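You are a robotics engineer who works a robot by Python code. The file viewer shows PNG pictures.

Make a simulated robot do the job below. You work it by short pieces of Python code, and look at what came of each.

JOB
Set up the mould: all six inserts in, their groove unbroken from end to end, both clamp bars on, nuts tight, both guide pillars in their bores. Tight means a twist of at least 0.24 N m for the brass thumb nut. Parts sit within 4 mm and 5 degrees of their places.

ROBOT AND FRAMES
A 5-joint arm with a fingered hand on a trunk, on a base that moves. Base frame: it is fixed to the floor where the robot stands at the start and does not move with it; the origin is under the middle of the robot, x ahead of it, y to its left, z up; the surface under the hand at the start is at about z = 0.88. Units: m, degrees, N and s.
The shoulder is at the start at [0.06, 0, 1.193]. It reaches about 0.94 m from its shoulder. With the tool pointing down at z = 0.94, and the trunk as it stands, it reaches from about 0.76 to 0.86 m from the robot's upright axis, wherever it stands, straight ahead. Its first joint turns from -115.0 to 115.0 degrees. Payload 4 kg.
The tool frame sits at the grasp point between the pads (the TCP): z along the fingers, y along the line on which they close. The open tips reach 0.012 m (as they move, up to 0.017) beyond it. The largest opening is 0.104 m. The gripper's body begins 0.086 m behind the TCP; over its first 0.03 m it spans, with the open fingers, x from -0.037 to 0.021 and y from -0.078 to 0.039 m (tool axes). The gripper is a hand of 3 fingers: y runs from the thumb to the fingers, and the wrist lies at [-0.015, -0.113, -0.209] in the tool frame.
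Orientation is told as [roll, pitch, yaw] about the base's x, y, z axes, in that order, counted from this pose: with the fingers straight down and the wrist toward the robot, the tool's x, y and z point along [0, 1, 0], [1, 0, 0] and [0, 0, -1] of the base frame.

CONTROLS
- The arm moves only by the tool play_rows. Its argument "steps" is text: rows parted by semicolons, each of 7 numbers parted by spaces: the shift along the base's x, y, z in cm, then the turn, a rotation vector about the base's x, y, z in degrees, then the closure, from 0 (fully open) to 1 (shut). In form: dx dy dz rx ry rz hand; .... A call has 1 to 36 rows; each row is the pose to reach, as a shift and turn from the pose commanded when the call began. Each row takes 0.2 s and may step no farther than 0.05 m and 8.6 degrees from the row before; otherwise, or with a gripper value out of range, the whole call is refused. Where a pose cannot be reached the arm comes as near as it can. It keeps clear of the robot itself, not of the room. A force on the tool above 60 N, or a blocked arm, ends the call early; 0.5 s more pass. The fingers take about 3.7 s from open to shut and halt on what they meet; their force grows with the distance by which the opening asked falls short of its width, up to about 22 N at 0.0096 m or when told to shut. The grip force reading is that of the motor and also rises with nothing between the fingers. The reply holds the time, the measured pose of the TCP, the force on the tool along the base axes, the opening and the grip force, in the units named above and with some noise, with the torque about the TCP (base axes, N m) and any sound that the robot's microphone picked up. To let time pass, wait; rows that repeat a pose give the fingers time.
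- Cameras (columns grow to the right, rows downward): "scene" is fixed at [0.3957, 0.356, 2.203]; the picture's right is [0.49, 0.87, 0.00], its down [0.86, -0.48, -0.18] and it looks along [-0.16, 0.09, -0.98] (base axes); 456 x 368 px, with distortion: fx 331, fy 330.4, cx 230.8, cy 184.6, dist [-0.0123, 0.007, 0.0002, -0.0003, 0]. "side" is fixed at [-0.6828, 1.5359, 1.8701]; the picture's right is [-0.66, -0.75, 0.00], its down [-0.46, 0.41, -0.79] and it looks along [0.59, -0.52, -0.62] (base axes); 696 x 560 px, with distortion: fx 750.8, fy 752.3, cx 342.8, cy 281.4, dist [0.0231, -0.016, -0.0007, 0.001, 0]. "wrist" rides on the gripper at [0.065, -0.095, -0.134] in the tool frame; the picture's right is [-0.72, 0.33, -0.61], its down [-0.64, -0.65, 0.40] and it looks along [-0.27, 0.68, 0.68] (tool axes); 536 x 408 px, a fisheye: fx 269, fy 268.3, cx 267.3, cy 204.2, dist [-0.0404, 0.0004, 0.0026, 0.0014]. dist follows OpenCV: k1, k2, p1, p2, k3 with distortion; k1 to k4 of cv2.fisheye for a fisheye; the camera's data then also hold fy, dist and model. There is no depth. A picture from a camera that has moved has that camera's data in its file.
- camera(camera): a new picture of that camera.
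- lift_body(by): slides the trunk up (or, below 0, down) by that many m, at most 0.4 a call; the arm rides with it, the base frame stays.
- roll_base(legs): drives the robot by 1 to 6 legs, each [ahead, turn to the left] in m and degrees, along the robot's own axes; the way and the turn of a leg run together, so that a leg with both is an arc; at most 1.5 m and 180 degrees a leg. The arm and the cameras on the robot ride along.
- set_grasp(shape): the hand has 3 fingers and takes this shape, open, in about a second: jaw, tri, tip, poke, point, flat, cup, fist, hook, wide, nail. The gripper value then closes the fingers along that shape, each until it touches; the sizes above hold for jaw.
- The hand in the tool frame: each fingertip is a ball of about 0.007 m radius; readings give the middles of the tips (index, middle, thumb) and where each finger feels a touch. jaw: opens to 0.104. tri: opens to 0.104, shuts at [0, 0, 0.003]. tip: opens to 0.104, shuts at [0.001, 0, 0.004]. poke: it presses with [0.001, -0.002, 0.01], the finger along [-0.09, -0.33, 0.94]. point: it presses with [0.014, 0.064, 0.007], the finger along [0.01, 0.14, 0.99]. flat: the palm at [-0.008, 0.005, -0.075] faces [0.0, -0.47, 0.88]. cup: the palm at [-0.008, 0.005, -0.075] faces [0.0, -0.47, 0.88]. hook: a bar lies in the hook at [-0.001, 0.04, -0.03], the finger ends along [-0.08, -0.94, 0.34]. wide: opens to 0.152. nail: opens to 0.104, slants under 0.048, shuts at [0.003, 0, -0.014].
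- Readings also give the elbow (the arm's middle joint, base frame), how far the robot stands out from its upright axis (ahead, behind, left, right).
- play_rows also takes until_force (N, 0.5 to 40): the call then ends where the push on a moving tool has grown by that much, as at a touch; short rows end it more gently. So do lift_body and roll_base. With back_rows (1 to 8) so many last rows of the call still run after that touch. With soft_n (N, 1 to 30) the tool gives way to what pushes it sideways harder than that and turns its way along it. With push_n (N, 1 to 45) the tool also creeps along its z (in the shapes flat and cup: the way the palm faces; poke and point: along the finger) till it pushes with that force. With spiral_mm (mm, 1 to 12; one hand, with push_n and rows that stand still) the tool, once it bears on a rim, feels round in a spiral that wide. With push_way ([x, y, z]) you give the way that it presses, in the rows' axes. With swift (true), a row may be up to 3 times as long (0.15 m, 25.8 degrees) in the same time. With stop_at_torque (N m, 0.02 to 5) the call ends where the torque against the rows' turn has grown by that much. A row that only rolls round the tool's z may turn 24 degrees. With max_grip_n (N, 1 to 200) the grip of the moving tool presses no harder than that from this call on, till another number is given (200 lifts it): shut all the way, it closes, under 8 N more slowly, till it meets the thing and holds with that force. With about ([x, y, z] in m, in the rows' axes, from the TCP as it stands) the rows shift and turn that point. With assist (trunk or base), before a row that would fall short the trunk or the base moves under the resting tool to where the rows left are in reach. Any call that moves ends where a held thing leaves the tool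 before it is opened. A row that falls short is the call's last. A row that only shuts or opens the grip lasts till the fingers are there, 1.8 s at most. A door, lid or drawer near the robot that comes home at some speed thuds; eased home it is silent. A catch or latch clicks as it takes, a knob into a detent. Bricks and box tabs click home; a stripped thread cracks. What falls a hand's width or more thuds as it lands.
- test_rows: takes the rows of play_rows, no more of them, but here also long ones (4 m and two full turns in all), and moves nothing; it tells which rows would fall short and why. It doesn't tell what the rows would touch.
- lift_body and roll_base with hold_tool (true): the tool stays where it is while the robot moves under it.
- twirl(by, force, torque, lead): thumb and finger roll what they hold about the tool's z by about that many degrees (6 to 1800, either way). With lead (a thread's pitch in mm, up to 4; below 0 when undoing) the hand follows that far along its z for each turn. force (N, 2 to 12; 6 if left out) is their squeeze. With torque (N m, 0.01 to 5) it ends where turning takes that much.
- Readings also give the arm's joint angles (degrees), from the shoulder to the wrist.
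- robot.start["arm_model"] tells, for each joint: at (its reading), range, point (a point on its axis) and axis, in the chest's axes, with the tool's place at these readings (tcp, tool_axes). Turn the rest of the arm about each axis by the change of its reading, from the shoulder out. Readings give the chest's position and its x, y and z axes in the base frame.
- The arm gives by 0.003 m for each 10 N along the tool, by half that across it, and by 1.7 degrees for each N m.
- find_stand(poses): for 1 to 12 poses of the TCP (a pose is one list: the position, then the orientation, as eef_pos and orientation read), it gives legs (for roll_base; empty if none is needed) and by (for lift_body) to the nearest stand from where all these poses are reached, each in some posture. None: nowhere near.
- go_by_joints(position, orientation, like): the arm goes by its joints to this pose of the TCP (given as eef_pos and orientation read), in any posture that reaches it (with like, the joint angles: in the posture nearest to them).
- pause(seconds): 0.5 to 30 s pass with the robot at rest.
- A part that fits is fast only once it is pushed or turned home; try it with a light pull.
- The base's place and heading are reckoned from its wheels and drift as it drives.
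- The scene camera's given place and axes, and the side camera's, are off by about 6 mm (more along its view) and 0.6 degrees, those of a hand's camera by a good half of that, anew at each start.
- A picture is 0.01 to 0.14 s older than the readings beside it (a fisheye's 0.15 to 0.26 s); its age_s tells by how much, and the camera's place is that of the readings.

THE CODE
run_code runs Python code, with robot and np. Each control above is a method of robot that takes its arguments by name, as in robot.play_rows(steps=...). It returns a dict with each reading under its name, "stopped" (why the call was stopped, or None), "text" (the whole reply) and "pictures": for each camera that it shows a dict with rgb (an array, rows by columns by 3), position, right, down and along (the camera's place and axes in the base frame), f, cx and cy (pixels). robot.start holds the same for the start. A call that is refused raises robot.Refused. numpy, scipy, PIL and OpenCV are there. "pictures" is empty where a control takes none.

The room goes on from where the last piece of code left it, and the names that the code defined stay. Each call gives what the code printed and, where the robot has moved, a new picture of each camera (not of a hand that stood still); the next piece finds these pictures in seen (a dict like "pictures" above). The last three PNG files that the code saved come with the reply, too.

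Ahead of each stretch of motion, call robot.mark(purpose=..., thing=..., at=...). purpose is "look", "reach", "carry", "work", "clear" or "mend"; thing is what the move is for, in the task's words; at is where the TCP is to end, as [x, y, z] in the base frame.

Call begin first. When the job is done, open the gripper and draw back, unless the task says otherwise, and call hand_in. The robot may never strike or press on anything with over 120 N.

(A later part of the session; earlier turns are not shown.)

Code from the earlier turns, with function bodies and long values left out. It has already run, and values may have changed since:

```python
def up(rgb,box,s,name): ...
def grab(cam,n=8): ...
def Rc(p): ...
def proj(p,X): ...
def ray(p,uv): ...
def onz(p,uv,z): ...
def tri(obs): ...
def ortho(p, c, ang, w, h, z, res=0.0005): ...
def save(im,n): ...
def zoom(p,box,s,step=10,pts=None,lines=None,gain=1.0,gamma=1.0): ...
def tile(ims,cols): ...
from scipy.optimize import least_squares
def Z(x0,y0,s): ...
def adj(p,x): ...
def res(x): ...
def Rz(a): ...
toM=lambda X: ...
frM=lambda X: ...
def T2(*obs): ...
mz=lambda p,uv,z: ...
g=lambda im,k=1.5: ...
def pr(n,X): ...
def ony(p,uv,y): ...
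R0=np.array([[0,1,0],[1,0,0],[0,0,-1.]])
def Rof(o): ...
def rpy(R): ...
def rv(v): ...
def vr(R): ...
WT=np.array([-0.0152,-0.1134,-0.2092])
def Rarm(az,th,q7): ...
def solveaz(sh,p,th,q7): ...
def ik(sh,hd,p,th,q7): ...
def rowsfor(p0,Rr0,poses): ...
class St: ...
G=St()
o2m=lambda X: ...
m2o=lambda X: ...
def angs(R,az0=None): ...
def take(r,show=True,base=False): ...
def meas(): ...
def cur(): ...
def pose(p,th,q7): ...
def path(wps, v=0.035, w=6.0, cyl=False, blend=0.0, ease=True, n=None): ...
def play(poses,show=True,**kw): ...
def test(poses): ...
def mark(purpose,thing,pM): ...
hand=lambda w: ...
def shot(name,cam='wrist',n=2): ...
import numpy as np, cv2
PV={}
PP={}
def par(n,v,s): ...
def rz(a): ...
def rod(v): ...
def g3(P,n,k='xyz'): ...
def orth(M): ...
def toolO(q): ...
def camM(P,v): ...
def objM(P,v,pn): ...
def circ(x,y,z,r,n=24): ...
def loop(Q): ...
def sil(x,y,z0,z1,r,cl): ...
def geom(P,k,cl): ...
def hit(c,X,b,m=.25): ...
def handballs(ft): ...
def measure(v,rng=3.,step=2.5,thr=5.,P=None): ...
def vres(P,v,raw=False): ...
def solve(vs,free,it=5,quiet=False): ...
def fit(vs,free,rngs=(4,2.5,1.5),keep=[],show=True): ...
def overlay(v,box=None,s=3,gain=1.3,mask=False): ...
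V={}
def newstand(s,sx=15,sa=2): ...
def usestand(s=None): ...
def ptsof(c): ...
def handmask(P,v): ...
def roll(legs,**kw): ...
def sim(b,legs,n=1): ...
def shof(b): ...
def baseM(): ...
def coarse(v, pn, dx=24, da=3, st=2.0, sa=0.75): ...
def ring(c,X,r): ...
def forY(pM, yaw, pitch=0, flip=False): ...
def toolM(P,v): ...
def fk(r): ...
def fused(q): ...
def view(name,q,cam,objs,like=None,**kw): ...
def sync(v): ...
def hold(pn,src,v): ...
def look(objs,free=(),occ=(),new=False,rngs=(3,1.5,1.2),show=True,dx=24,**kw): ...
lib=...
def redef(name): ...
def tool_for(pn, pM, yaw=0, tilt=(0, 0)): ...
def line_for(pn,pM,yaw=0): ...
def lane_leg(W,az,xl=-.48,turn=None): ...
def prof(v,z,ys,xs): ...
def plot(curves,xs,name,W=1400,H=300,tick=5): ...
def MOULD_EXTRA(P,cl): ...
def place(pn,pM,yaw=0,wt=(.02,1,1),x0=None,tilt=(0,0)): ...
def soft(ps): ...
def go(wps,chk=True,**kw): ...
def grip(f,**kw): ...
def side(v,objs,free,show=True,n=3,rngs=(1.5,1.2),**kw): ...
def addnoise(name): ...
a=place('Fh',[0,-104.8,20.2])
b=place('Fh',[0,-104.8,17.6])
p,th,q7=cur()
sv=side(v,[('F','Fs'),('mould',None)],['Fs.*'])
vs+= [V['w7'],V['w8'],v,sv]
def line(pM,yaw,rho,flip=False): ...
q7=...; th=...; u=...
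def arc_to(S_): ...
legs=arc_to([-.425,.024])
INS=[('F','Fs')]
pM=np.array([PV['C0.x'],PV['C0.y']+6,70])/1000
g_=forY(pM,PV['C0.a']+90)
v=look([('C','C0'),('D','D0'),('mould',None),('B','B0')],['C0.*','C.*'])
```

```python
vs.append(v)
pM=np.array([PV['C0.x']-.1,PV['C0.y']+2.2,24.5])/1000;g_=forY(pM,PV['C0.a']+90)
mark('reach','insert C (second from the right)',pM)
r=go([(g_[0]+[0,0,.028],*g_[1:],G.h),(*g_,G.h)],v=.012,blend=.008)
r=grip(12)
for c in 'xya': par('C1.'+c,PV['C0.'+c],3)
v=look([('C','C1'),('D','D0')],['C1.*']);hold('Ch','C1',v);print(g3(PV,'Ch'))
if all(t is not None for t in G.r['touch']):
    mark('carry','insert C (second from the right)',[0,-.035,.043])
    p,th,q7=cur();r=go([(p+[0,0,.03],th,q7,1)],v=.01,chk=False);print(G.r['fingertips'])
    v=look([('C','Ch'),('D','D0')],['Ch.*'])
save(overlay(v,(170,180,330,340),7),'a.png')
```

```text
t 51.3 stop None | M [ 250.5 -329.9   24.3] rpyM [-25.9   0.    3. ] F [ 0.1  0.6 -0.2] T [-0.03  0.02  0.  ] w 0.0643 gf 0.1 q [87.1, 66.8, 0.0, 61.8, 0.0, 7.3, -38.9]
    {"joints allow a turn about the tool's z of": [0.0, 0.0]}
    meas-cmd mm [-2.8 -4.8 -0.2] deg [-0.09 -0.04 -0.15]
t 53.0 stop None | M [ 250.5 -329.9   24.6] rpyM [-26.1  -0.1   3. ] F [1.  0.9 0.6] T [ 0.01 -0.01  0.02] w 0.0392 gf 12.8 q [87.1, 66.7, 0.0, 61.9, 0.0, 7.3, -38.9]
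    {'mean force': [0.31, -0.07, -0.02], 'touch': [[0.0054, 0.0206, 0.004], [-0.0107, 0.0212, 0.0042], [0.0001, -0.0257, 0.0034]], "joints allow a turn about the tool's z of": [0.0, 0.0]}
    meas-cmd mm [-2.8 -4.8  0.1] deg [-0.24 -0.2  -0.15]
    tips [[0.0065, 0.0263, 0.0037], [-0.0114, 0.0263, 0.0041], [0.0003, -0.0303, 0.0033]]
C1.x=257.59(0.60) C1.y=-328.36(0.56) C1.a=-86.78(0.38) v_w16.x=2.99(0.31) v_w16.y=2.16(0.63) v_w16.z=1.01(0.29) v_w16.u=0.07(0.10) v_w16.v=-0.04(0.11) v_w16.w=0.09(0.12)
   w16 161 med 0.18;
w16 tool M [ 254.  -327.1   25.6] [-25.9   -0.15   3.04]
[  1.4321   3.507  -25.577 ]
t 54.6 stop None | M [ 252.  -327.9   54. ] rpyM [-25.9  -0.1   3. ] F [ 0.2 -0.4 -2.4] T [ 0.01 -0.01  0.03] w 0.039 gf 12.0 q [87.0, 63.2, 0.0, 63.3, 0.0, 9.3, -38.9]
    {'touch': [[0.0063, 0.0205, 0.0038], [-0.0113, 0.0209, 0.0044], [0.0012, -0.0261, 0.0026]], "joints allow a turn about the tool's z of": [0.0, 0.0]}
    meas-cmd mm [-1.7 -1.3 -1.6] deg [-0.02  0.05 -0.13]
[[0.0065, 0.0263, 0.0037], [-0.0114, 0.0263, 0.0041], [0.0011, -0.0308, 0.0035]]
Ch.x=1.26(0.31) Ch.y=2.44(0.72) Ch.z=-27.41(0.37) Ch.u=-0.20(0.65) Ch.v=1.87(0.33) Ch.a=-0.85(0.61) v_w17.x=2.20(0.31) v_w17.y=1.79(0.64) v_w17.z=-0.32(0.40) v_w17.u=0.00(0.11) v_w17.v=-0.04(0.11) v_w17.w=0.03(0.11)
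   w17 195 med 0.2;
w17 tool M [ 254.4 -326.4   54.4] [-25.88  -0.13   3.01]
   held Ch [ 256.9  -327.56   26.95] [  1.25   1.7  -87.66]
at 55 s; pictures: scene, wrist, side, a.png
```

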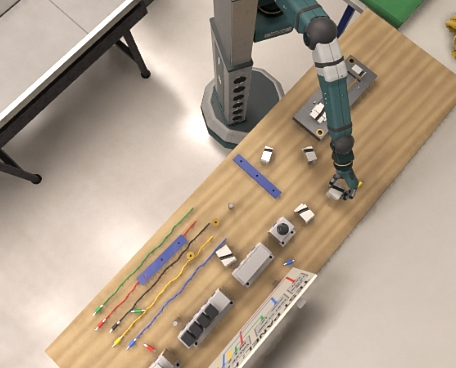

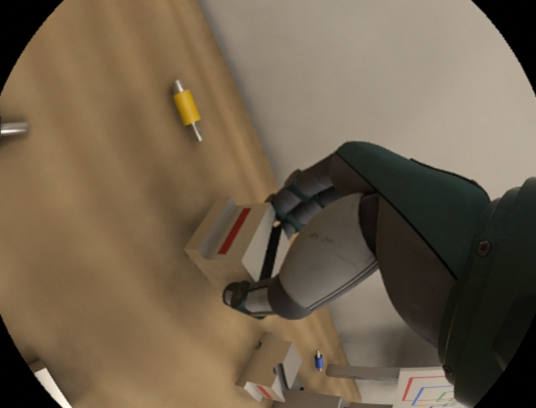

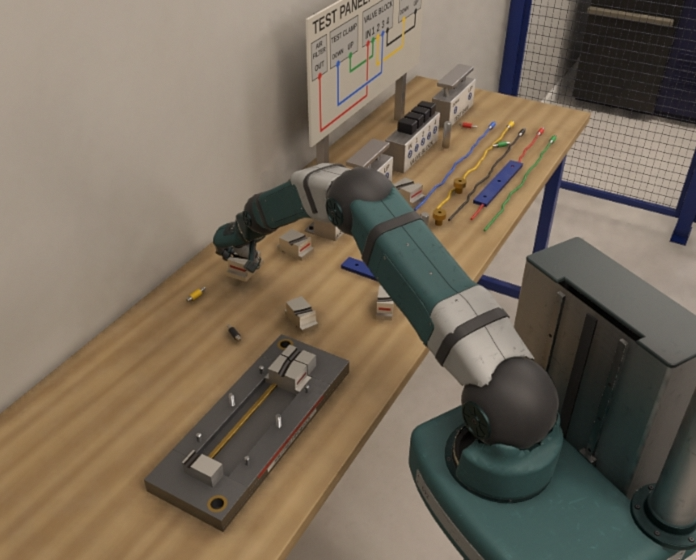

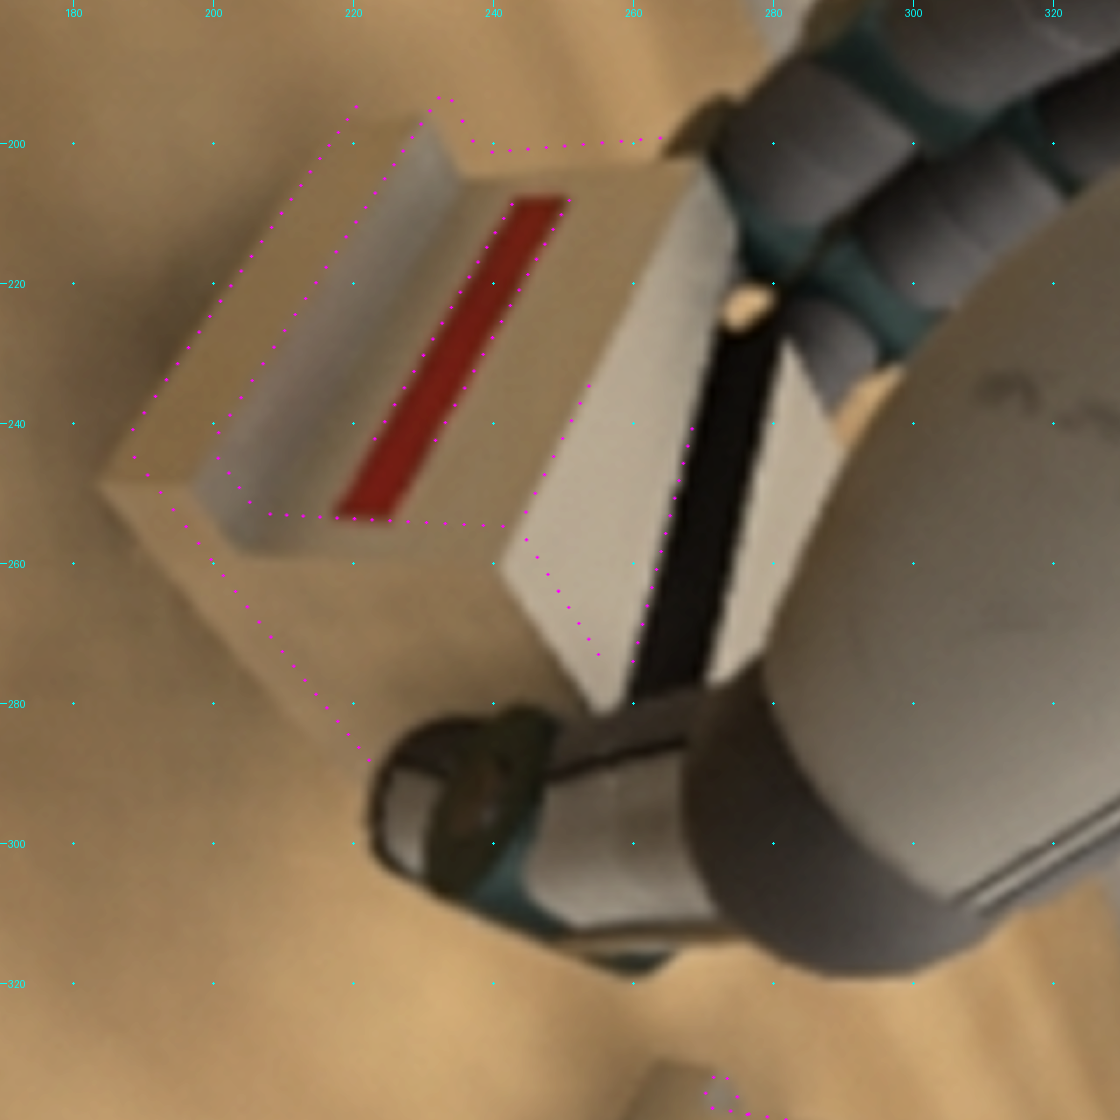

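```python
_hm=handmask
def handmask(P,v):
    M=_hm(P,v)
    if v['cam']=='wrist':
        c=camM(P,v);p,R=toolM(P,v);t=proj(c,p+np.array(v['pic']['r']['fingertips'][2])*1000@R.T)
        K=np.zeros_like(M);cv2.fillPoly(K,[np.array([(225,170),(300,170),(300,215),(283,245),(278,min(262,t[1]-20)),(225,min(262,t[1]-20))],np.int32)],1);M[(K>0)&(M>0)]=2
    return M
lib=lib.replace("ok[ok]&=M[np.round(u[ok,1]).astype(int),np.round(u[ok,0]).astype(int)]==0","ok[ok]&=np.isin(M[np.round(u[ok,1]).astype(int),np.round(u[ok,0]).astype(int)],(0,2) if (k in 'ABCDEF' and (pn in HELD or pn==v.get('inhand'))) else (0,))")
redef('measure')
def ycen(r):
    t=r['touch'];f=[x[1] for x in t[:2] if x is not None];return (np.mean(f)+t[2][1])*500
v16,v17=V['w16'],V['w17'];v16['inhand']='C1'
PV['C1.x']=254-2.5;fit([v16],['C1.*','v_w16.*'],(2,1.5,1.2));hold('Ch','C1',v16);print(g3(PV,'Ch'))
fit([v17],['Ch.*','v_w17.*'],(2,1.5,1.2))
sv=side(v17,[('C','Ch'),('D','D0'),('B','B0')],['Ch.*']);vs+=[v16,v17,sv]
GL=['side.*','scene.*','he.*','zt','L','Lf','H','hf','gw','rz','rh','m.*','b.*','n.*','p.*','lm_*']+[k+'.*' for k in 'ABCDEF']
def gfit():
    fr=set(GL)
    for v in vs:
        fr|={pn+'.*' for k,pn in v['objs'] if pn}
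        if 'tool' in v: fr|={v['stand']+'.*','v_'+v.get('nz',v['name'])+'.*'}
    fit(vs,list(fr),(1.3,),show=False);print({k:round(PV[k],2) for k in PV if k.startswith(('he.','zt','m.py','L')) or k.endswith(('.wd','.gl','.gr'))})
    print([(v['name'],round(float(np.median(np.abs(np.concatenate(vres(PV,v,True))))),2)) for v in vs])
for n in('w4','w5','sd5'): V[n]['objs']=[(k,'Fh0' if pn=='Fh' else pn) for k,pn in V[n]['objs']]
hold('Fh0','F1',V['w3']);PP['Fh0.x']=(.2,.3);PP['Ch.y']=(-2.6,.3)
for n in PV:
    if n.startswith('v_') and n[-1] in 'xyz': PP[n]=(0,max(PP[n][1],1.))
gfit();sync(v17)
save(overlay(v17,(170,180,330,340),7),'a.png')
print(g3(PV,'Ch'),g3(PV,'Ch','uva'),line_for('Ch',[0,-30,18]),baseM())
```

```text
C1.x=252.39(0.38) C1.y=-328.74(0.54) C1.a=-86.68(0.25) v_w16.x=3.09(0.31) v_w16.y=1.92(0.57) v_w16.z=0.78(0.17) v_w16.u=0.02(0.08) v_w16.v=-0.01(0.10) v_w16.w=0.07(0.12)
   w16 245 med 0.18;
[  1.2694  -1.7971 -25.353 ]
Ch.x=0.47(0.20) Ch.y=-2.57(0.27) Ch.z=-25.71(0.18) Ch.u=-0.26(0.18) Ch.v=0.86(0.20) Ch.a=-0.63(0.24) v_w17.x=2.22(0.31) v_w17.y=1.76(0.64) v_w17.z=-0.33(0.40) v_w17.u=0.00(0.11) v_w17.v=-0.04(0.11) v_w17.w=0.03(0.11)
   w17 292 med 0.18;
Ch.x=0.44(0.20) Ch.y=-2.62(0.27) Ch.z=-25.68(0.18) Ch.u=-0.28(0.19) Ch.v=0.88(0.20) Ch.a=-0.68(0.25) v_w17.x=2.25(0.31) v_w17.y=1.52(0.60) v_w17.z=-0.30(0.40) v_w17.u=0.04(0.11) v_w17.v=-0.05(0.11) v_w17.w=0.02(0.11)
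   w17 291 med 0.19;   sdw17 91 med 0.07;
   held (with side) Ch [ 251.86 -327.25   28.69] [  0.54   0.99 -87.38]
{'he.x': -0.86, 'he.y': 0.6, 'he.z': 0.75, 'he.u': -0.26, 'he.v': 0.01, 'he.w': -0.04, 'he.f': -0.0, 'zt': 880.98, 'L': 56.08, 'Lf': 72.39, 'm.py': 250.82, 'm.gl': 17.99, 'm.gr': 6.06, 'A.wd': 32.66, 'A.gl': -19.14, 'A.gr': -12.45, 'B.wd': 36.27, 'B.gl': 19.15, 'B.gr': 11.71, 'C.wd': 47.25, 'C.gl': -12.38, 'C.gr': 0.49, 'D.wd': 44.43, 'D.gl': -6.09, 'D.gr': -20.03, 'E.wd': 50.26, 'E.gl': 11.63, 'E.gr': -6.2, 'F.wd': 40.18, 'F.gl': 0.18, 'F.gr': 7.31}
[('sd0', 0.09), ('sc0', 0.14), ('w0', 0.18), ('w1', 0.08), ('w2', 0.08), ('w3', 0.08), ('w4', 0.09), ('w5', 0.11), ('sd5', 0.09), ('w7', 0.13), ('w8', 0.17), ('w13', 0.1), ('sdw13', 0.13), ('w15', 0.08), ('w16', 0.11), ('w17', 0.12), ('sdw17', 0.08)]
[  0.9233  -2.58   -25.5485] [-0.3033  0.9044 -0.7926] (array([-0.0813, -0.1431]), np.float64(59.788065790201664), np.float64(135.06815426876986), np.float64(-39.76104057946533)) [-0.4522 -0.022  60.0135]
at 55 s; pictures: a.png
```

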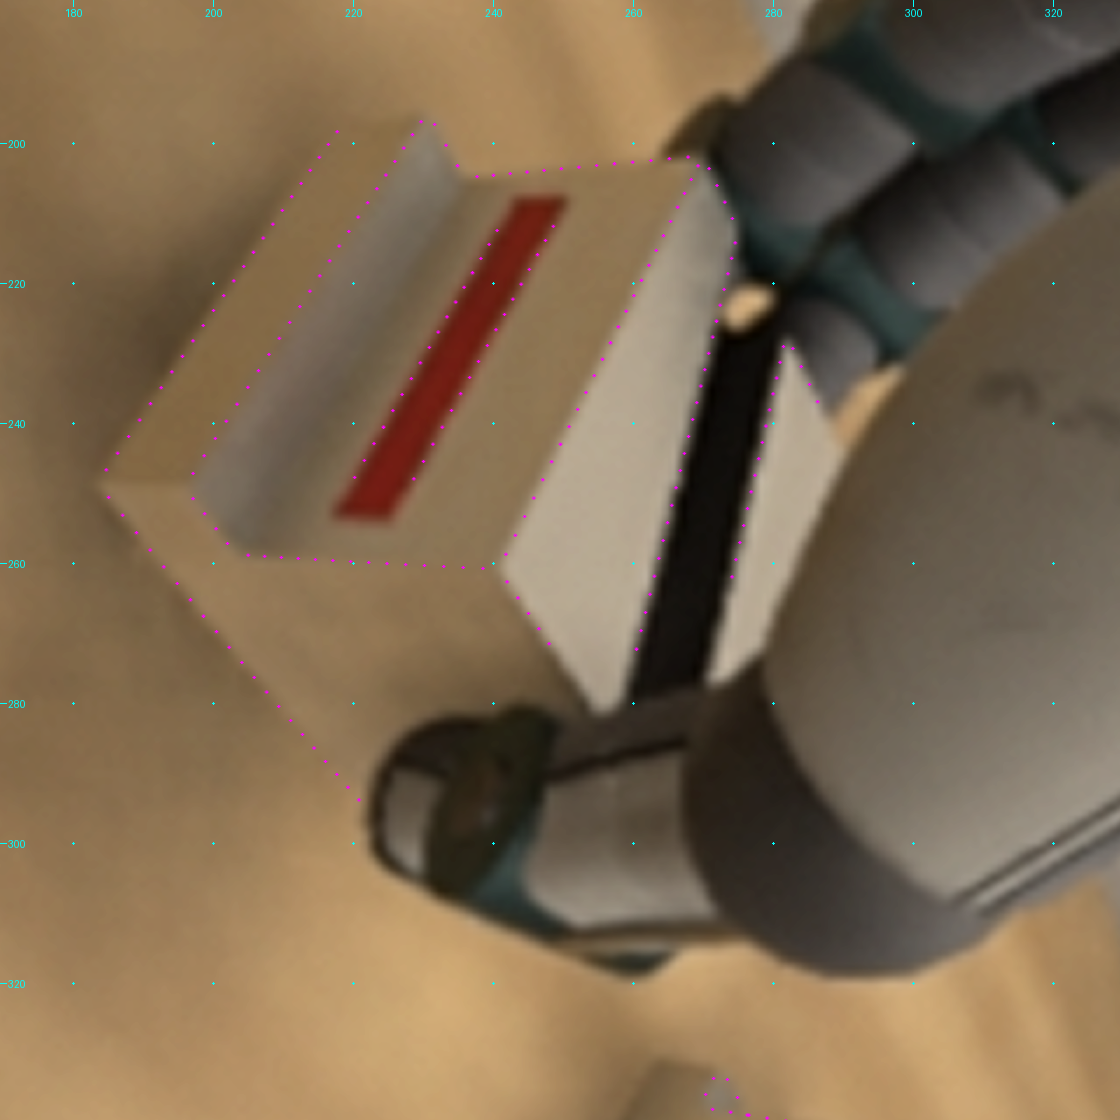

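```python
W,az,th_,q7_=line_for('Ch',[0,-30,18]);St_=W-.645*u(az);b=baseM()
def f(x):
    e=sim(b,[[-.04,x[0]],[x[1],x[2]]])[-1];return [*(shof(e)-St_)*1000,(e[2]-94)]
x=least_squares(f,[35,-.7,0]).x;legs=[[-.04,x[0]],[x[1],x[2]]];print(St_,legs,sim(b,legs))
p,th,q7=cur();pM=np.r_[o2m(G.sh)[:2]+.58*u(0),.125]
mark('carry','insert C (second from the right)',[0,-.035,.043])
r=go([(m2o([.24,-.29,.105]),th,q7,1),(m2o(pM),th,q7,1)],v=.03,w=4,blend=.04,cyl=True);print(G.r['fingertips'])
if not r['stopped']:
    r=roll(legs);print(G.r['fingertips'])
    v=look([('mould',None),('C','Ch'),('A','A0'),('B','B0')]+INS,['Ch.*'],new=True,dx=30);print(baseM(),o2m(G.sh))
    save(overlay(v,s=2.5),'a.png')
    print(place('Ch',[0,-30,33],wt=(.3,.3,3)),G.err)
```

```text
[-0.4058 -0.7005] [[-0.04, np.float64(35.60151317603753)], [np.float64(-0.702420811392775), np.float64(-1.615031851254049)]] [[-0.4605 -0.0605 95.615 ]
 [-0.4017 -0.7604 94.    ]]
t 58.4 stop None | M [157.   31.4 126. ] rpyM [-25.8  -0.2  31.1] F [-0.6  0.  -2.2] T [ 0.01 -0.    0.01] w 0.0398 gf 11.9 q [58.9, 30.2, 0.0, 113.8, 0.0, -8.1, -38.8]
    {'touch': [[0.0054, 0.021, 0.0034], [-0.0094, 0.0208, 0.0039], [0.0005, -0.0261, 0.0035]], "joints allow a turn about the tool's z of": [0.0, 0.0]}
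    meas-cmd mm [-1.1  0.6  1. ] deg [ 0.09 -0.03  0.14]
[[0.0065, 0.0263, 0.0037], [-0.0099, 0.0261, 0.0039], [0.0011, -0.0308, 0.0035]]
t 64.2 stop None | M [  73.7 -368.3  125.1] rpyM [-25.8   0.   64.2] F [ 0.6  0.2 -2.9] T [ 0.01 -0.   -0.02] w 0.0398 gf 11.9 q [58.9, 30.3, 0.0, 113.7, 0.0, -8.1, -38.8]
    {'touch': [[0.0061, 0.0202, 0.0044], [-0.0093, 0.0208, 0.0044], [0.0011, -0.026, 0.0032]]}
    base M [-0.408 -0.746 93.102] shoulder M [-0.411 -0.686  0.312]
[[0.0065, 0.0263, 0.0037], [-0.0099, 0.0261, 0.0039], [0.0011, -0.0308, 0.0035]]
coarse sw18 [ 0.5 -2.  -8.   0. ]
Ch.x=1.32(0.20) Ch.y=-2.27(0.18) Ch.z=-25.76(0.16) Ch.u=0.19(0.16) Ch.v=-1.16(0.25) Ch.a=-1.04(0.19) sw18.x=71.97(0.91) sw18.y=-376.12(0.90) sw18.a=-18.68(0.13) sw18.z=0.12(0.29) v_w18.x=-0.01(0.90) v_w18.y=-0.03(0.90) v_w18.z=1.11(0.32) v_w18.u=-0.05(0.04) v_w18.v=0.06(0.06) v_w18.w=-0.00(0.13)
   w18 638 med 0.18;
w18 tool M [  72.4 -376.1  126.8] [-25.8    0.02  64.01]
   held Ch [  72.48 -378.72  100.99] [ -0.18  -1.   -26.74]
[-0.4108 -0.7515 92.8774] [-0.4138 -0.6916  0.3117]
(array([0.0903, 1.0409, 0.9395]), np.float64(136.62606975038355), np.float64(-41.05106089016883)) [-1.271  -2.0369 -0.0207]
at 64 s; pictures: scene, wrist, side, a.png
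```

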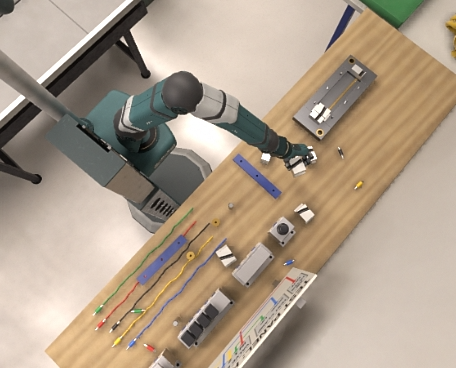

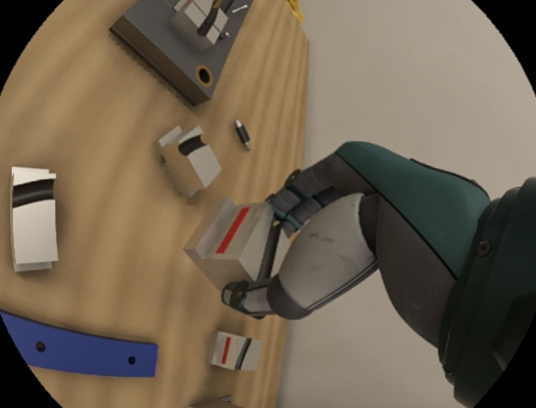

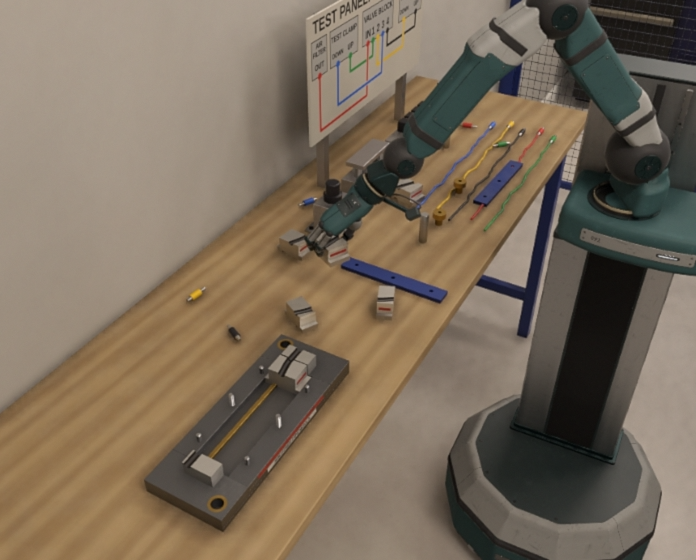

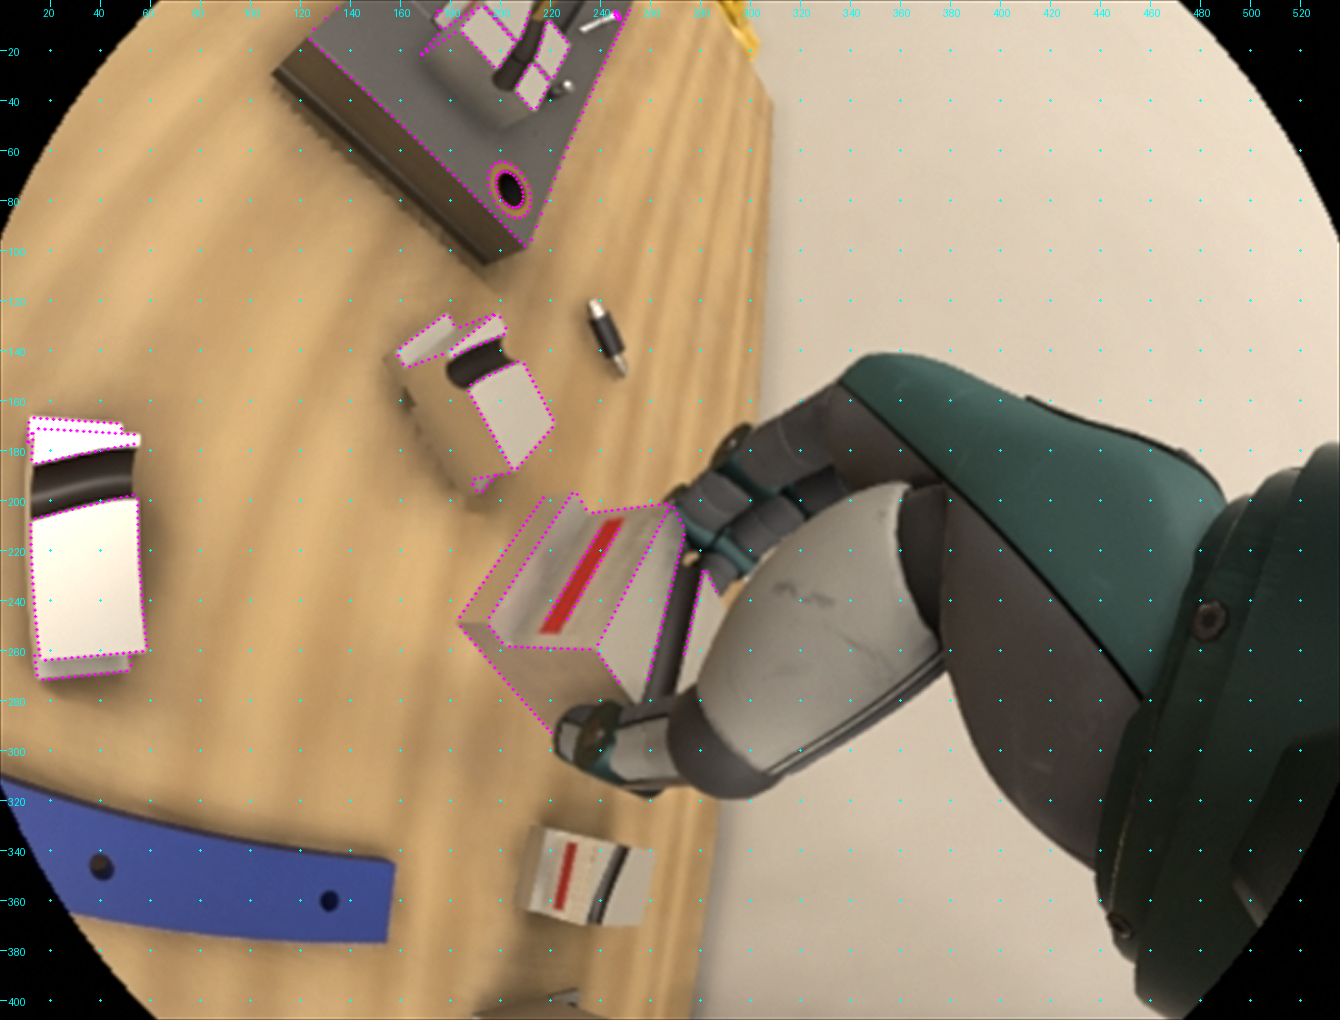

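```python
v['objs']+=[('D','D0'),('bar','bar1')];v['objs'].remove(('C','Ch'));v['occ']=[('C','Ch')];vs.append(v)
hold('Ch0','C1',V['w16']);PP['Ch0.y']=(-2.6,.3)
for c,x in zip('xyzuva',[0.92,-2.58,-25.55,-.3,.9,-.79]): PV['Ch0.'+c]=x
for n in('w17','sdw17'): V[n]['objs']=[(k,'Ch0' if pn=='Ch' else pn) for k,pn in V[n]['objs']]
wt=(.3,.3,3)
a=place('Ch',[0,-28,92],wt=wt);b=place('Ch',[0,-28,35.5],wt=wt);print(G.err)
r=go([(*a,1),(*b,1)],v=.025,w=4,blend=.025);print(G.r['fingertips'])
v=look([('mould',None),('C','Ch')]+INS,['Ch.*'],rngs=(4,2,1.2))
sv=side(v,[('C','Ch'),('mould',None)],['Ch.*'],occ=INS)
save(overlay(v,(60,100,340,380),4),'a.png');save(overlay(sv,(215,320,335,440),8,gain=1.6),'b.png')
```

```text
[-1.2336 -1.9843 -0.0201]
t 68.6 stop None | M [ -1.3 -26.   60.7] rpyM [-26.8   1.2  90.5] F [-0.3 -0.4 -3.9] T [-0.01 -0.01  0.  ] w 0.0398 gf 11.8 q [33.8, 66.6, 0.0, 55.1, 0.0, 14.8, -40.9]
    {'touch': [[0.0064, 0.0208, 0.0043], [-0.01, 0.0214, 0.0044], [0.0016, -0.026, 0.0034]], "joints allow a turn about the tool's z of": [0.0, 0.0]}
    meas-cmd mm [ 0.7 -0.7 -0.4] deg [ 0.13  0.01 -0.18]
[[0.0065, 0.0263, 0.0037], [-0.0099, 0.0261, 0.0039], [0.0011, -0.0308, 0.0035]]
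Ch.x=0.93(0.14) Ch.y=-2.47(0.15) Ch.z=-25.71(0.15) Ch.u=0.22(0.15) Ch.v=-0.61(0.23) Ch.a=-0.51(0.14) v_w19.x=0.61(0.06) v_w19.y=-0.26(0.03) v_w19.z=0.35(0.06) v_w19.u=-0.04(0.02) v_w19.v=-0.12(0.06) v_w19.w=-0.18(0.03)
   w19 683 med 0.17;
w19 tool M [  0.2 -26.4  61.2] [-26.92   1.27  90.41]
   held Ch [  1.6  -29.51  35.62] [-1.16 -1.58  0.2 ]
Ch.x=0.99(0.13) Ch.y=-2.45(0.14) Ch.z=-25.71(0.14) Ch.u=0.24(0.15) Ch.v=-0.67(0.22) Ch.a=-0.54(0.14) v_w19.x=0.63(0.06) v_w19.y=-0.25(0.03) v_w19.z=0.34(0.06) v_w19.u=-0.04(0.03) v_w19.v=-0.12(0.06) v_w19.w=-0.18(0.03)
   w19 681 med 0.17;   sdw19 320 med 0.07;
   held (with side) Ch [  1.66 -29.49  35.61] [-1.14 -1.64  0.17]
at 69 s; pictures: scene, wrist, side, a.png, b.png
```

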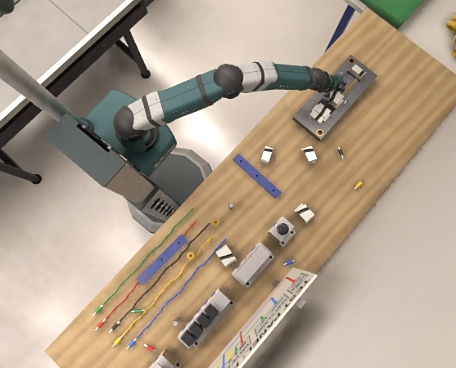

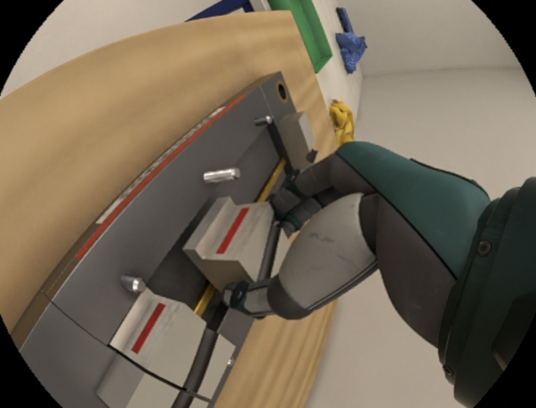

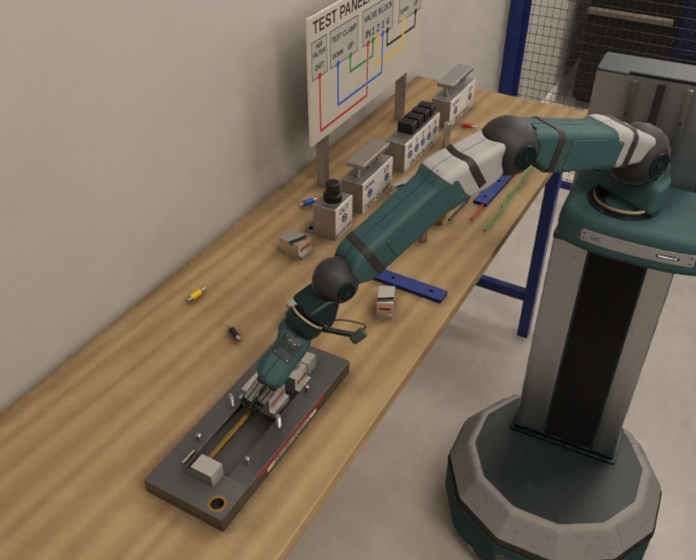

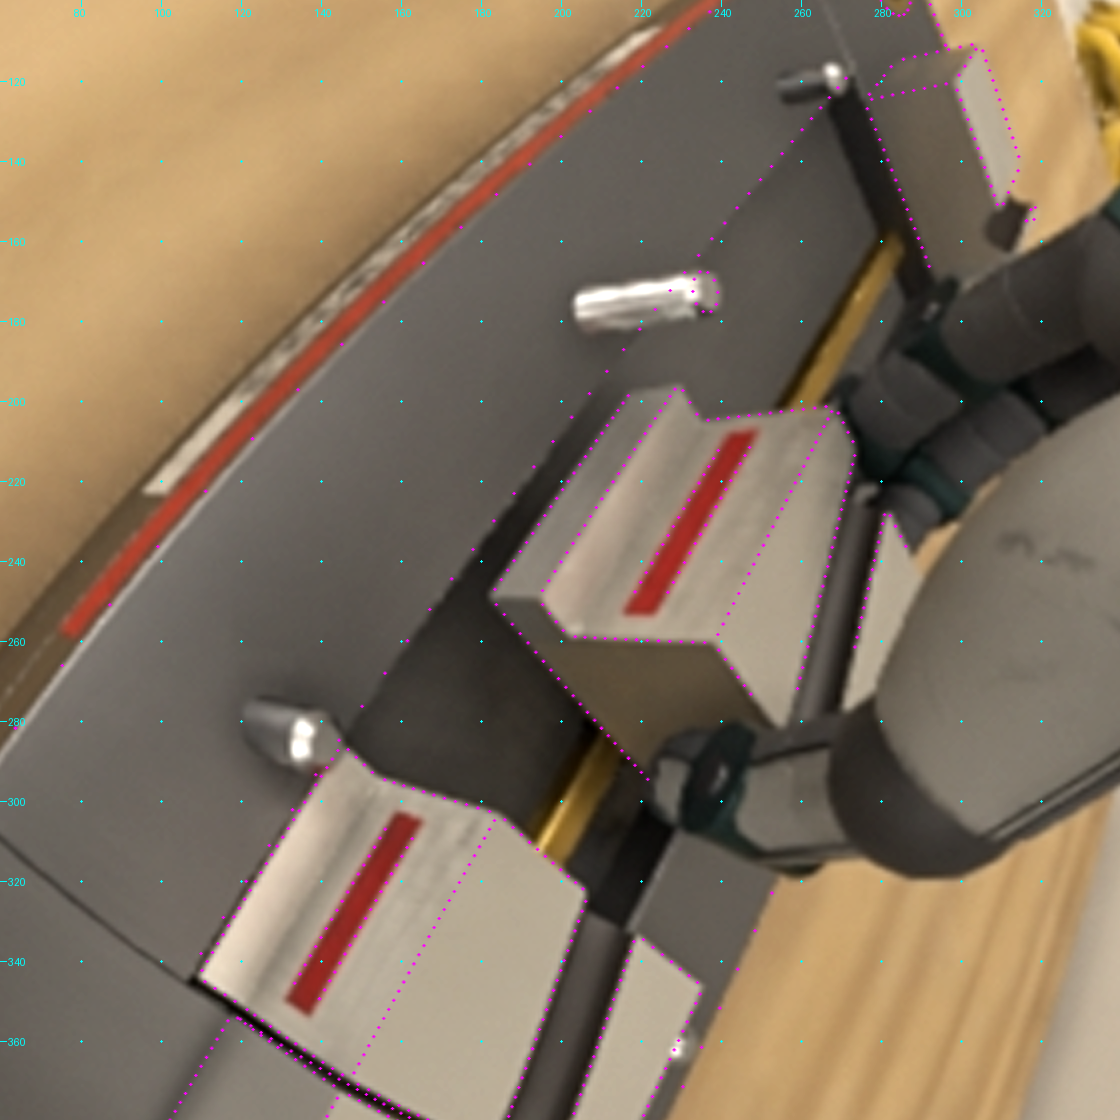

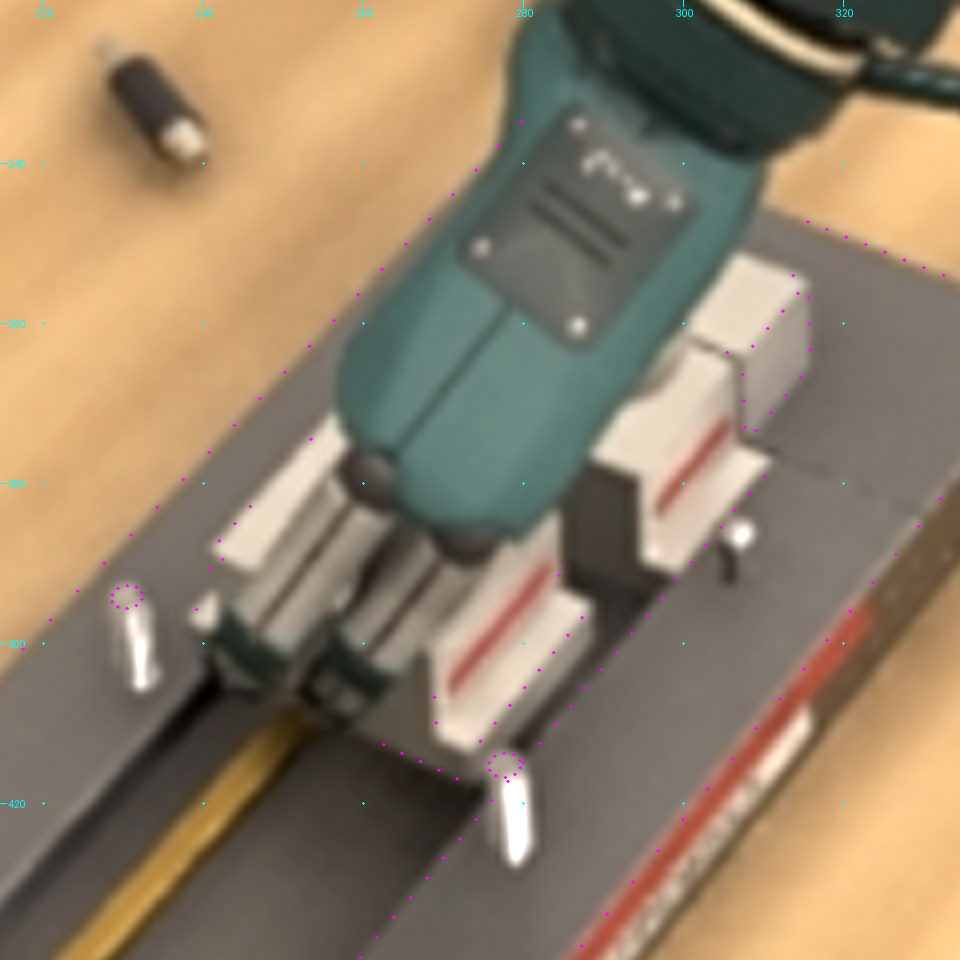

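```python
a=place('Ch',[0,-30,31],wt=wt);b=place('Ch',[0,-30,17.6],wt=wt)
r=go([(*a,1),(*b,1)],v=.0025,w=2,blend=.002,chk=False,until_force=4.5);print(G.r['fingertips'])
v=look([('mould',None),('C','Ch')]+INS,['Ch.*'],show=False)
def seat(k,v,pn):
    p,R=objM(PV,v,pn)
    for c,x,s in zip('xyzuva',(0,p[1],18,0,0,0),(1,10,1,1,1,2)): par(k+'s.'+c,x,s)
if objM(PV,v,'Ch')[0][2]<20:
    seat('C',v,'Ch');INS.append(('C','Cs'))
    mark('clear','insert C (second from the right)',[-.02,-.06,.13])
    r=play([(*G.cmd,hand(.057))]);print(G.r['fingertips'])
    v=look([('mould',None)]+INS,['Cs.*'],inhand='Cs')
```

```text
t 71.1 stop stopped in row 10: the force on the tool changed by as much as was asked; the commanded pose now lies on the row's line, as far along as the tool got | M [ -2.7 -24.6  44.4] rpyM [-26.7   1.2  90.5] F [ 3.7  0.4 -1.7] T [ 0.02  0.   -0.05] w 0.0399 gf 11.8 q [33.7, 68.1, 0.0, 55.1, 0.0, 13.2, -40.7]
    {'touch': [[0.0064, 0.021, 0.0043], [-0.0105, 0.0214, 0.0041], [0.001, -0.0258, 0.0035]], "joints allow a turn about the tool's z of": [0.0, 0.0], 'stopped in row 10': "the force on the tool changed by as much as was asked; the commanded pose now lies on the row's line, as far along as the tool got"}
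[[0.0065, 0.0263, 0.0037], [-0.0099, 0.0261, 0.0039], [0.0011, -0.0308, 0.0035]]
w20 tool M [ -2.1 -26.6  44.5] [-26.89   1.01  90.36]
   held Ch [  0.03 -29.33  19.08] [-0.76 -1.59 -0.17]
t 72.8 stop None | M [ -3.  -24.7  44.5] rpyM [-26.7   1.2  90.5] F [ 0.1 -0.3  0.3] T [-0.01  0.01 -0.02] w 0.0579 gf 0.0 q [33.7, 68.2, 0.0, 55.0, 0.0, 13.3, -40.8]
    {'mean force': [0.86, 0.61, -0.63], "joints allow a turn about the tool's z of": [0.0, 0.0]}
    meas-cmd mm [-1.5  1.5  0. ] deg [-0.24  0.11  0.16]
[[0.0054, 0.0362, 0.0043], [-0.0107, 0.0366, 0.0038], [0.0003, -0.0369, 0.0028]]
Cs.x=0.00(0.24) Cs.y=-29.16(0.31) Cs.z=17.73(0.19) Cs.u=0.13(0.19) Cs.v=-0.18(0.25) Cs.a=-0.01(0.21) v_w21.x=0.16(0.07) v_w21.y=-0.97(0.03) v_w21.z=0.71(0.06) v_w21.u=0.08(0.02) v_w21.v=-0.15(0.07) v_w21.w=-0.16(0.03)
   w21 612 med 0.17;
w21 tool M [ -2.7 -26.6  44.7] [-26.87   1.06  90.43]
at 73 s; pictures: scene, wrist, side
```

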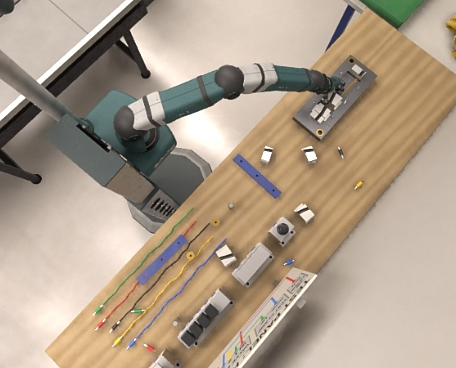

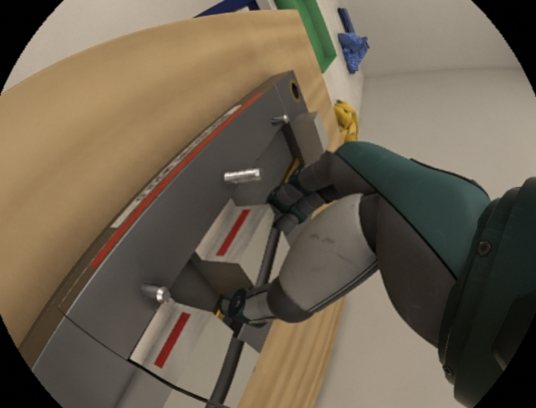

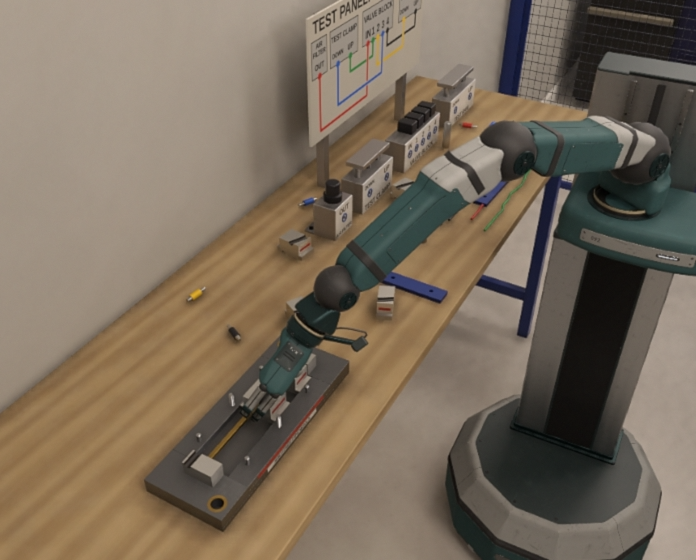

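```python
vs.append(v);gfit();sync(v)
pA=np.array([PV['A0.x'],PV['A0.y'],29.5])/1000;W,az,thA,q7A=line(pA,PV['A0.a'],15);print(pA,PV['A0.a'],W,az,thA,q7A)
p,th,q7=cur();pM=np.r_[o2m(G.sh)[:2]+.47*u(22),.14]
mark('clear','insert C (second from the right)',pM)
r=go([(m2o(o2m(p)+[-.01,0,.06]),th,q7,G.h),(m2o(pM),thA,q7A,hand(.072))],v=.03,w=6,blend=.025)
b=baseM();n_=u(az+90)
def f(x):
    e=sim(b,[x[:2],x[2:]]);return [(shof(e[1])-W)@n_*1000,(e[1][0]+.435)/.005,(e[1][2]-55),(x[2]-.12)/.02]
x=least_squares(f,[.5,0,.12,-40]).x;legs=[x[:2],x[2:]];print(legs,sim(b,legs))
mark('reach','insert A (third from the right)',pA)
r=roll(legs)
v=look([('mould',None),('A','A0'),('B','B0')]+INS,new=True,dx=30);print(baseM(),o2m(G.sh))
```

```text
{'he.x': -0.95, 'he.y': 0.5, 'he.z': 0.75, 'he.u': -0.29, 'he.v': -0.01, 'he.w': -0.0, 'he.f': -0.0, 'zt': 880.79, 'L': 56.11, 'Lf': 72.32, 'm.py': 251.0, 'm.gl': 18.03, 'm.gr': 6.07, 'A.wd': 32.2, 'A.gl': -19.13, 'A.gr': -12.15, 'B.wd': 36.23, 'B.gl': 19.01, 'B.gr': 11.64, 'C.wd': 47.26, 'C.gl': -12.38, 'C.gr': 0.43, 'D.wd': 44.46, 'D.gl': -6.23, 'D.gr': -20.1, 'E.wd': 50.26, 'E.gl': 11.68, 'E.gr': -6.21, 'F.wd': 40.32, 'F.gl': 0.16, 'F.gr': 7.3}
[('sd0', 0.11), ('sc0', 0.15), ('w0', 0.17), ('w1', 0.08), ('w2', 0.07), ('w3', 0.08), ('w4', 0.08), ('w5', 0.13), ('sd5', 0.12), ('w7', 0.09), ('w8', 0.13), ('w13', 0.11), ('sdw13', 0.12), ('w15', 0.08), ('w16', 0.1), ('w17', 0.11), ('sdw17', 0.1), ('w18', 0.12), ('w21', 0.11)]
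[-0.0494 -0.3917  0.0295] -67.79473101839135 [-0.156  -0.3127] -48.838955138624236 140.48181536857356 24.00030835319893
t 77.7 stop None | M [  20.6 -516.1  140.4] rpyM [15.2 -0.2 -0.8] F [ 0.5 -0.6 -0.1] T [0.02 0.   0.01] w 0.0732 gf 0.1 q [74.3, 16.2, 0.0, 134.2, 0.0, -10.0, 24.2]
    {"joints allow a turn about the tool's z of": [0.0, 0.0]}
    meas-cmd mm [-0.3 -0.9  0.4] deg [ 0.25 -0.13 -0.35]
[array([0.5581, 4.9458]), array([  0.12  , -42.6991])] [[-0.4627 -0.196  97.6991]
 [-0.435  -0.0821 55.    ]]
t 82.8 stop None | M [  48.2 -188.3  139.3] rpyM [ 15.   0. -38.] F [0.2 0.3 0.2] T [ 0.06 -0.   -0.03] w 0.0732 gf 0.1 q [74.3, 16.2, 0.0, 134.2, 0.0, -10.0, 24.1]
    base M [-0.438 -0.112 55.381] shoulder M [-0.404 -0.062  0.312]
coarse sw22 [ 0.59 -2.    4.    0.  ]
sw22.x=46.09(0.91) sw22.y=-183.97(0.90) sw22.a=-18.75(0.13) sw22.z=0.01(0.28) v_w22.x=-0.01(0.90) v_w22.y=0.02(0.90) v_w22.z=0.10(0.31) v_w22.u=0.12(0.04) v_w22.v=0.04(0.07) v_w22.w=0.00(0.13)
   w22 589 med 0.17;
w22 tool M [  46.7 -183.7  139.6] [ 15.17   0.01 -37.94]
[-0.44   -0.1072 55.3836] [-0.406  -0.0579  0.3114]
at 83 s; pictures: scene, wrist, side
```

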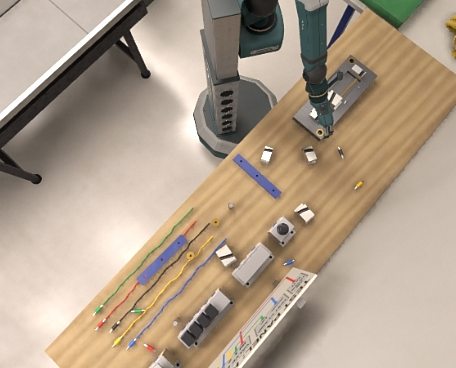

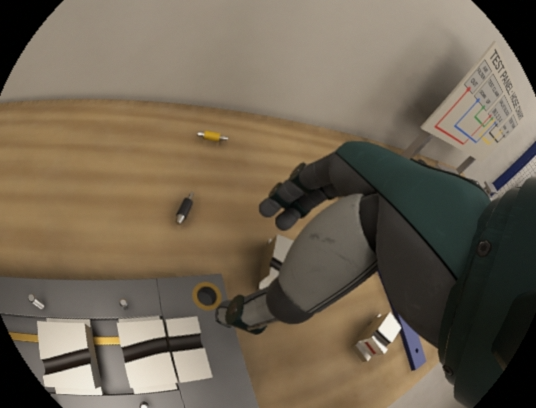

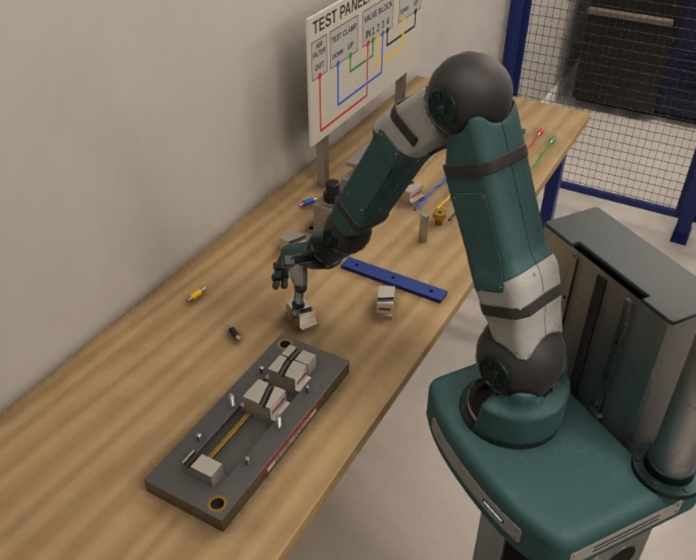

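```python
vs.append(v)
def gpose(k,dz=0,lat=0.,zt=26.5,flip=False,dx=0.,pitch=0):
    p,R=objM(PV,None,k+'0');pM=p+[0,0,30]
    for i in range(2):
        g=forY(pM/1000,PV[k+'0.a'],pitch,flip=flip);RMt=rz(G.a)@pose(*g)[1]
        pM=p+R@[dx,lat+1.2,zt]-RMt@[0,0,3.4]
    return forY((pM+[0,0,dz])/1000,PV[k+'0.a'],pitch,flip=flip)
def pick(k,name,others,lift=.03,f=12,**kw):
    g_=gpose(k,**kw);mark('reach',name,o2m(g_[0]))
    r=go([(g_[0]+[0,0,.022],*g_[1:],G.h),(*g_,G.h)],v=.012,blend=.008)
    r=grip(f);t=G.r.get('touch');assert t and all(x is not None for x in t),t
    d=rz(PV[k+'0.a'])@[ycen(G.r)+kw.get('dx',0),0,0]
    for c,e in zip('xya',d): par(f'{k}1.{c}',PV[f'{k}0.{c}']+e,1.5)
    v=look([(k,k+'1')]+others,[k+'1.*'],inhand=k+'1',rngs=(2.5,1.5,1.2));hold(k+'h',k+'1',v);print(g3(PV,k+'h'));return v
nameA='insert A (third from the right)'
g_=gpose('A',38);print(g_)
r=go([(*g_,G.h)],v=.035,w=6,cyl=True)
v=look([('A','A0'),('bar','bar1'),('B','B0'),('D','D0'),('pillar','pil1')],['A0.*','A.*']);vs.append(v)
save(overlay(v,s=2.5),'a.png')
v=pick('A',nameA,[('bar','bar1'),('D','D0')])
save(overlay(v,(170,180,330,340),6),'b.png')
```

```text
(array([0.1658, 0.6776, 0.9485]), np.float64(139.78693457259465), np.float64(26.96313152403674))
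t 85.2 stop None | M [ -49.9 -391.7   66.2] rpyM [ 17.1   0.2 -67.9] F [ 0.4 -0.7 -0.5] T [-0.02  0.01  0.03] w 0.0732 gf 0.0 q [101.9, 30.5, 0.0, 130.7, 0.0, -21.3, 27.1]
    {"joints allow a turn about the tool's z of": [0.0, 0.0]}
    meas-cmd mm [-0.6 -0.4 -1.5] deg [ 0.2   0.07 -0.16]
A0.x=-49.16(1.34) A0.y=-391.47(0.56) A0.a=-68.07(0.22) A.wd=31.21(2.87) A.gl=-19.20(0.31) A.gr=-12.54(0.83) v_w23.x=0.35(0.13) v_w23.y=2.98(0.16) v_w23.z=0.28(0.14) v_w23.u=0.11(0.06) v_w23.v=-0.05(0.04) v_w23.w=0.17(0.04)
   w23 360 med 0.15;
w23 tool M [ -49.2 -388.5   66. ] [ 17.21   0.22 -67.69]
t 86.9 stop None | M [ -50.3 -396.    30.3] rpyM [ 17.2  -0.6 -67.8] F [0.3 0.2 0.5] T [ 0.01  0.01 -0.02] w 0.0732 gf 0.0 q [102.2, 36.9, 0.0, 129.3, 0.0, -26.9, 26.9]
    {"joints allow a turn about the tool's z of": [0.0, 0.0]}
    meas-cmd mm [ 0.3 -4.8  0.6] deg [-0.52 -0.32  0.22]
t 88.8 stop None | M [ -50.3 -396.    29.9] rpyM [ 17.1  -0.5 -67.8] F [-0.2 -0.7 -0.8] T [0.   0.   0.01] w 0.0501 gf 12.1 q [102.1, 36.9, 0.0, 129.3, 0.0, -26.9, 26.9]
    {'mean force': [-0.21, -0.06, -0.07], 'touch': [[0.0053, 0.0257, 0.0045], [-0.0105, 0.0257, 0.0037], [0.0, -0.0294, 0.0029]], "joints allow a turn about the tool's z of": [0.0, 0.0]}
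    meas-cmd mm [ 0.3 -4.8  0.2] deg [-0.51 -0.18  0.22]
    tips [[0.006, 0.031, 0.0042], [-0.0112, 0.0311, 0.0041], [-0.0003, -0.0353, 0.0027]]
A1.x=-50.76(0.28) A1.y=-387.54(0.29) A1.a=-67.89(0.21) v_w24.x=-0.17(0.25) v_w24.y=2.68(0.27) v_w24.z=-0.39(0.29) v_w24.u=0.07(0.11) v_w24.v=0.02(0.06) v_w24.w=0.14(0.07)
   w24 193 med 0.09;
w24 tool M [ -49.4 -392.6   29.9] [ 17.17  -0.43 -67.74]
[ -5.2081   0.6654 -29.9095]
at 89 s; pictures: scene, wrist, side, a.png, b.png
```

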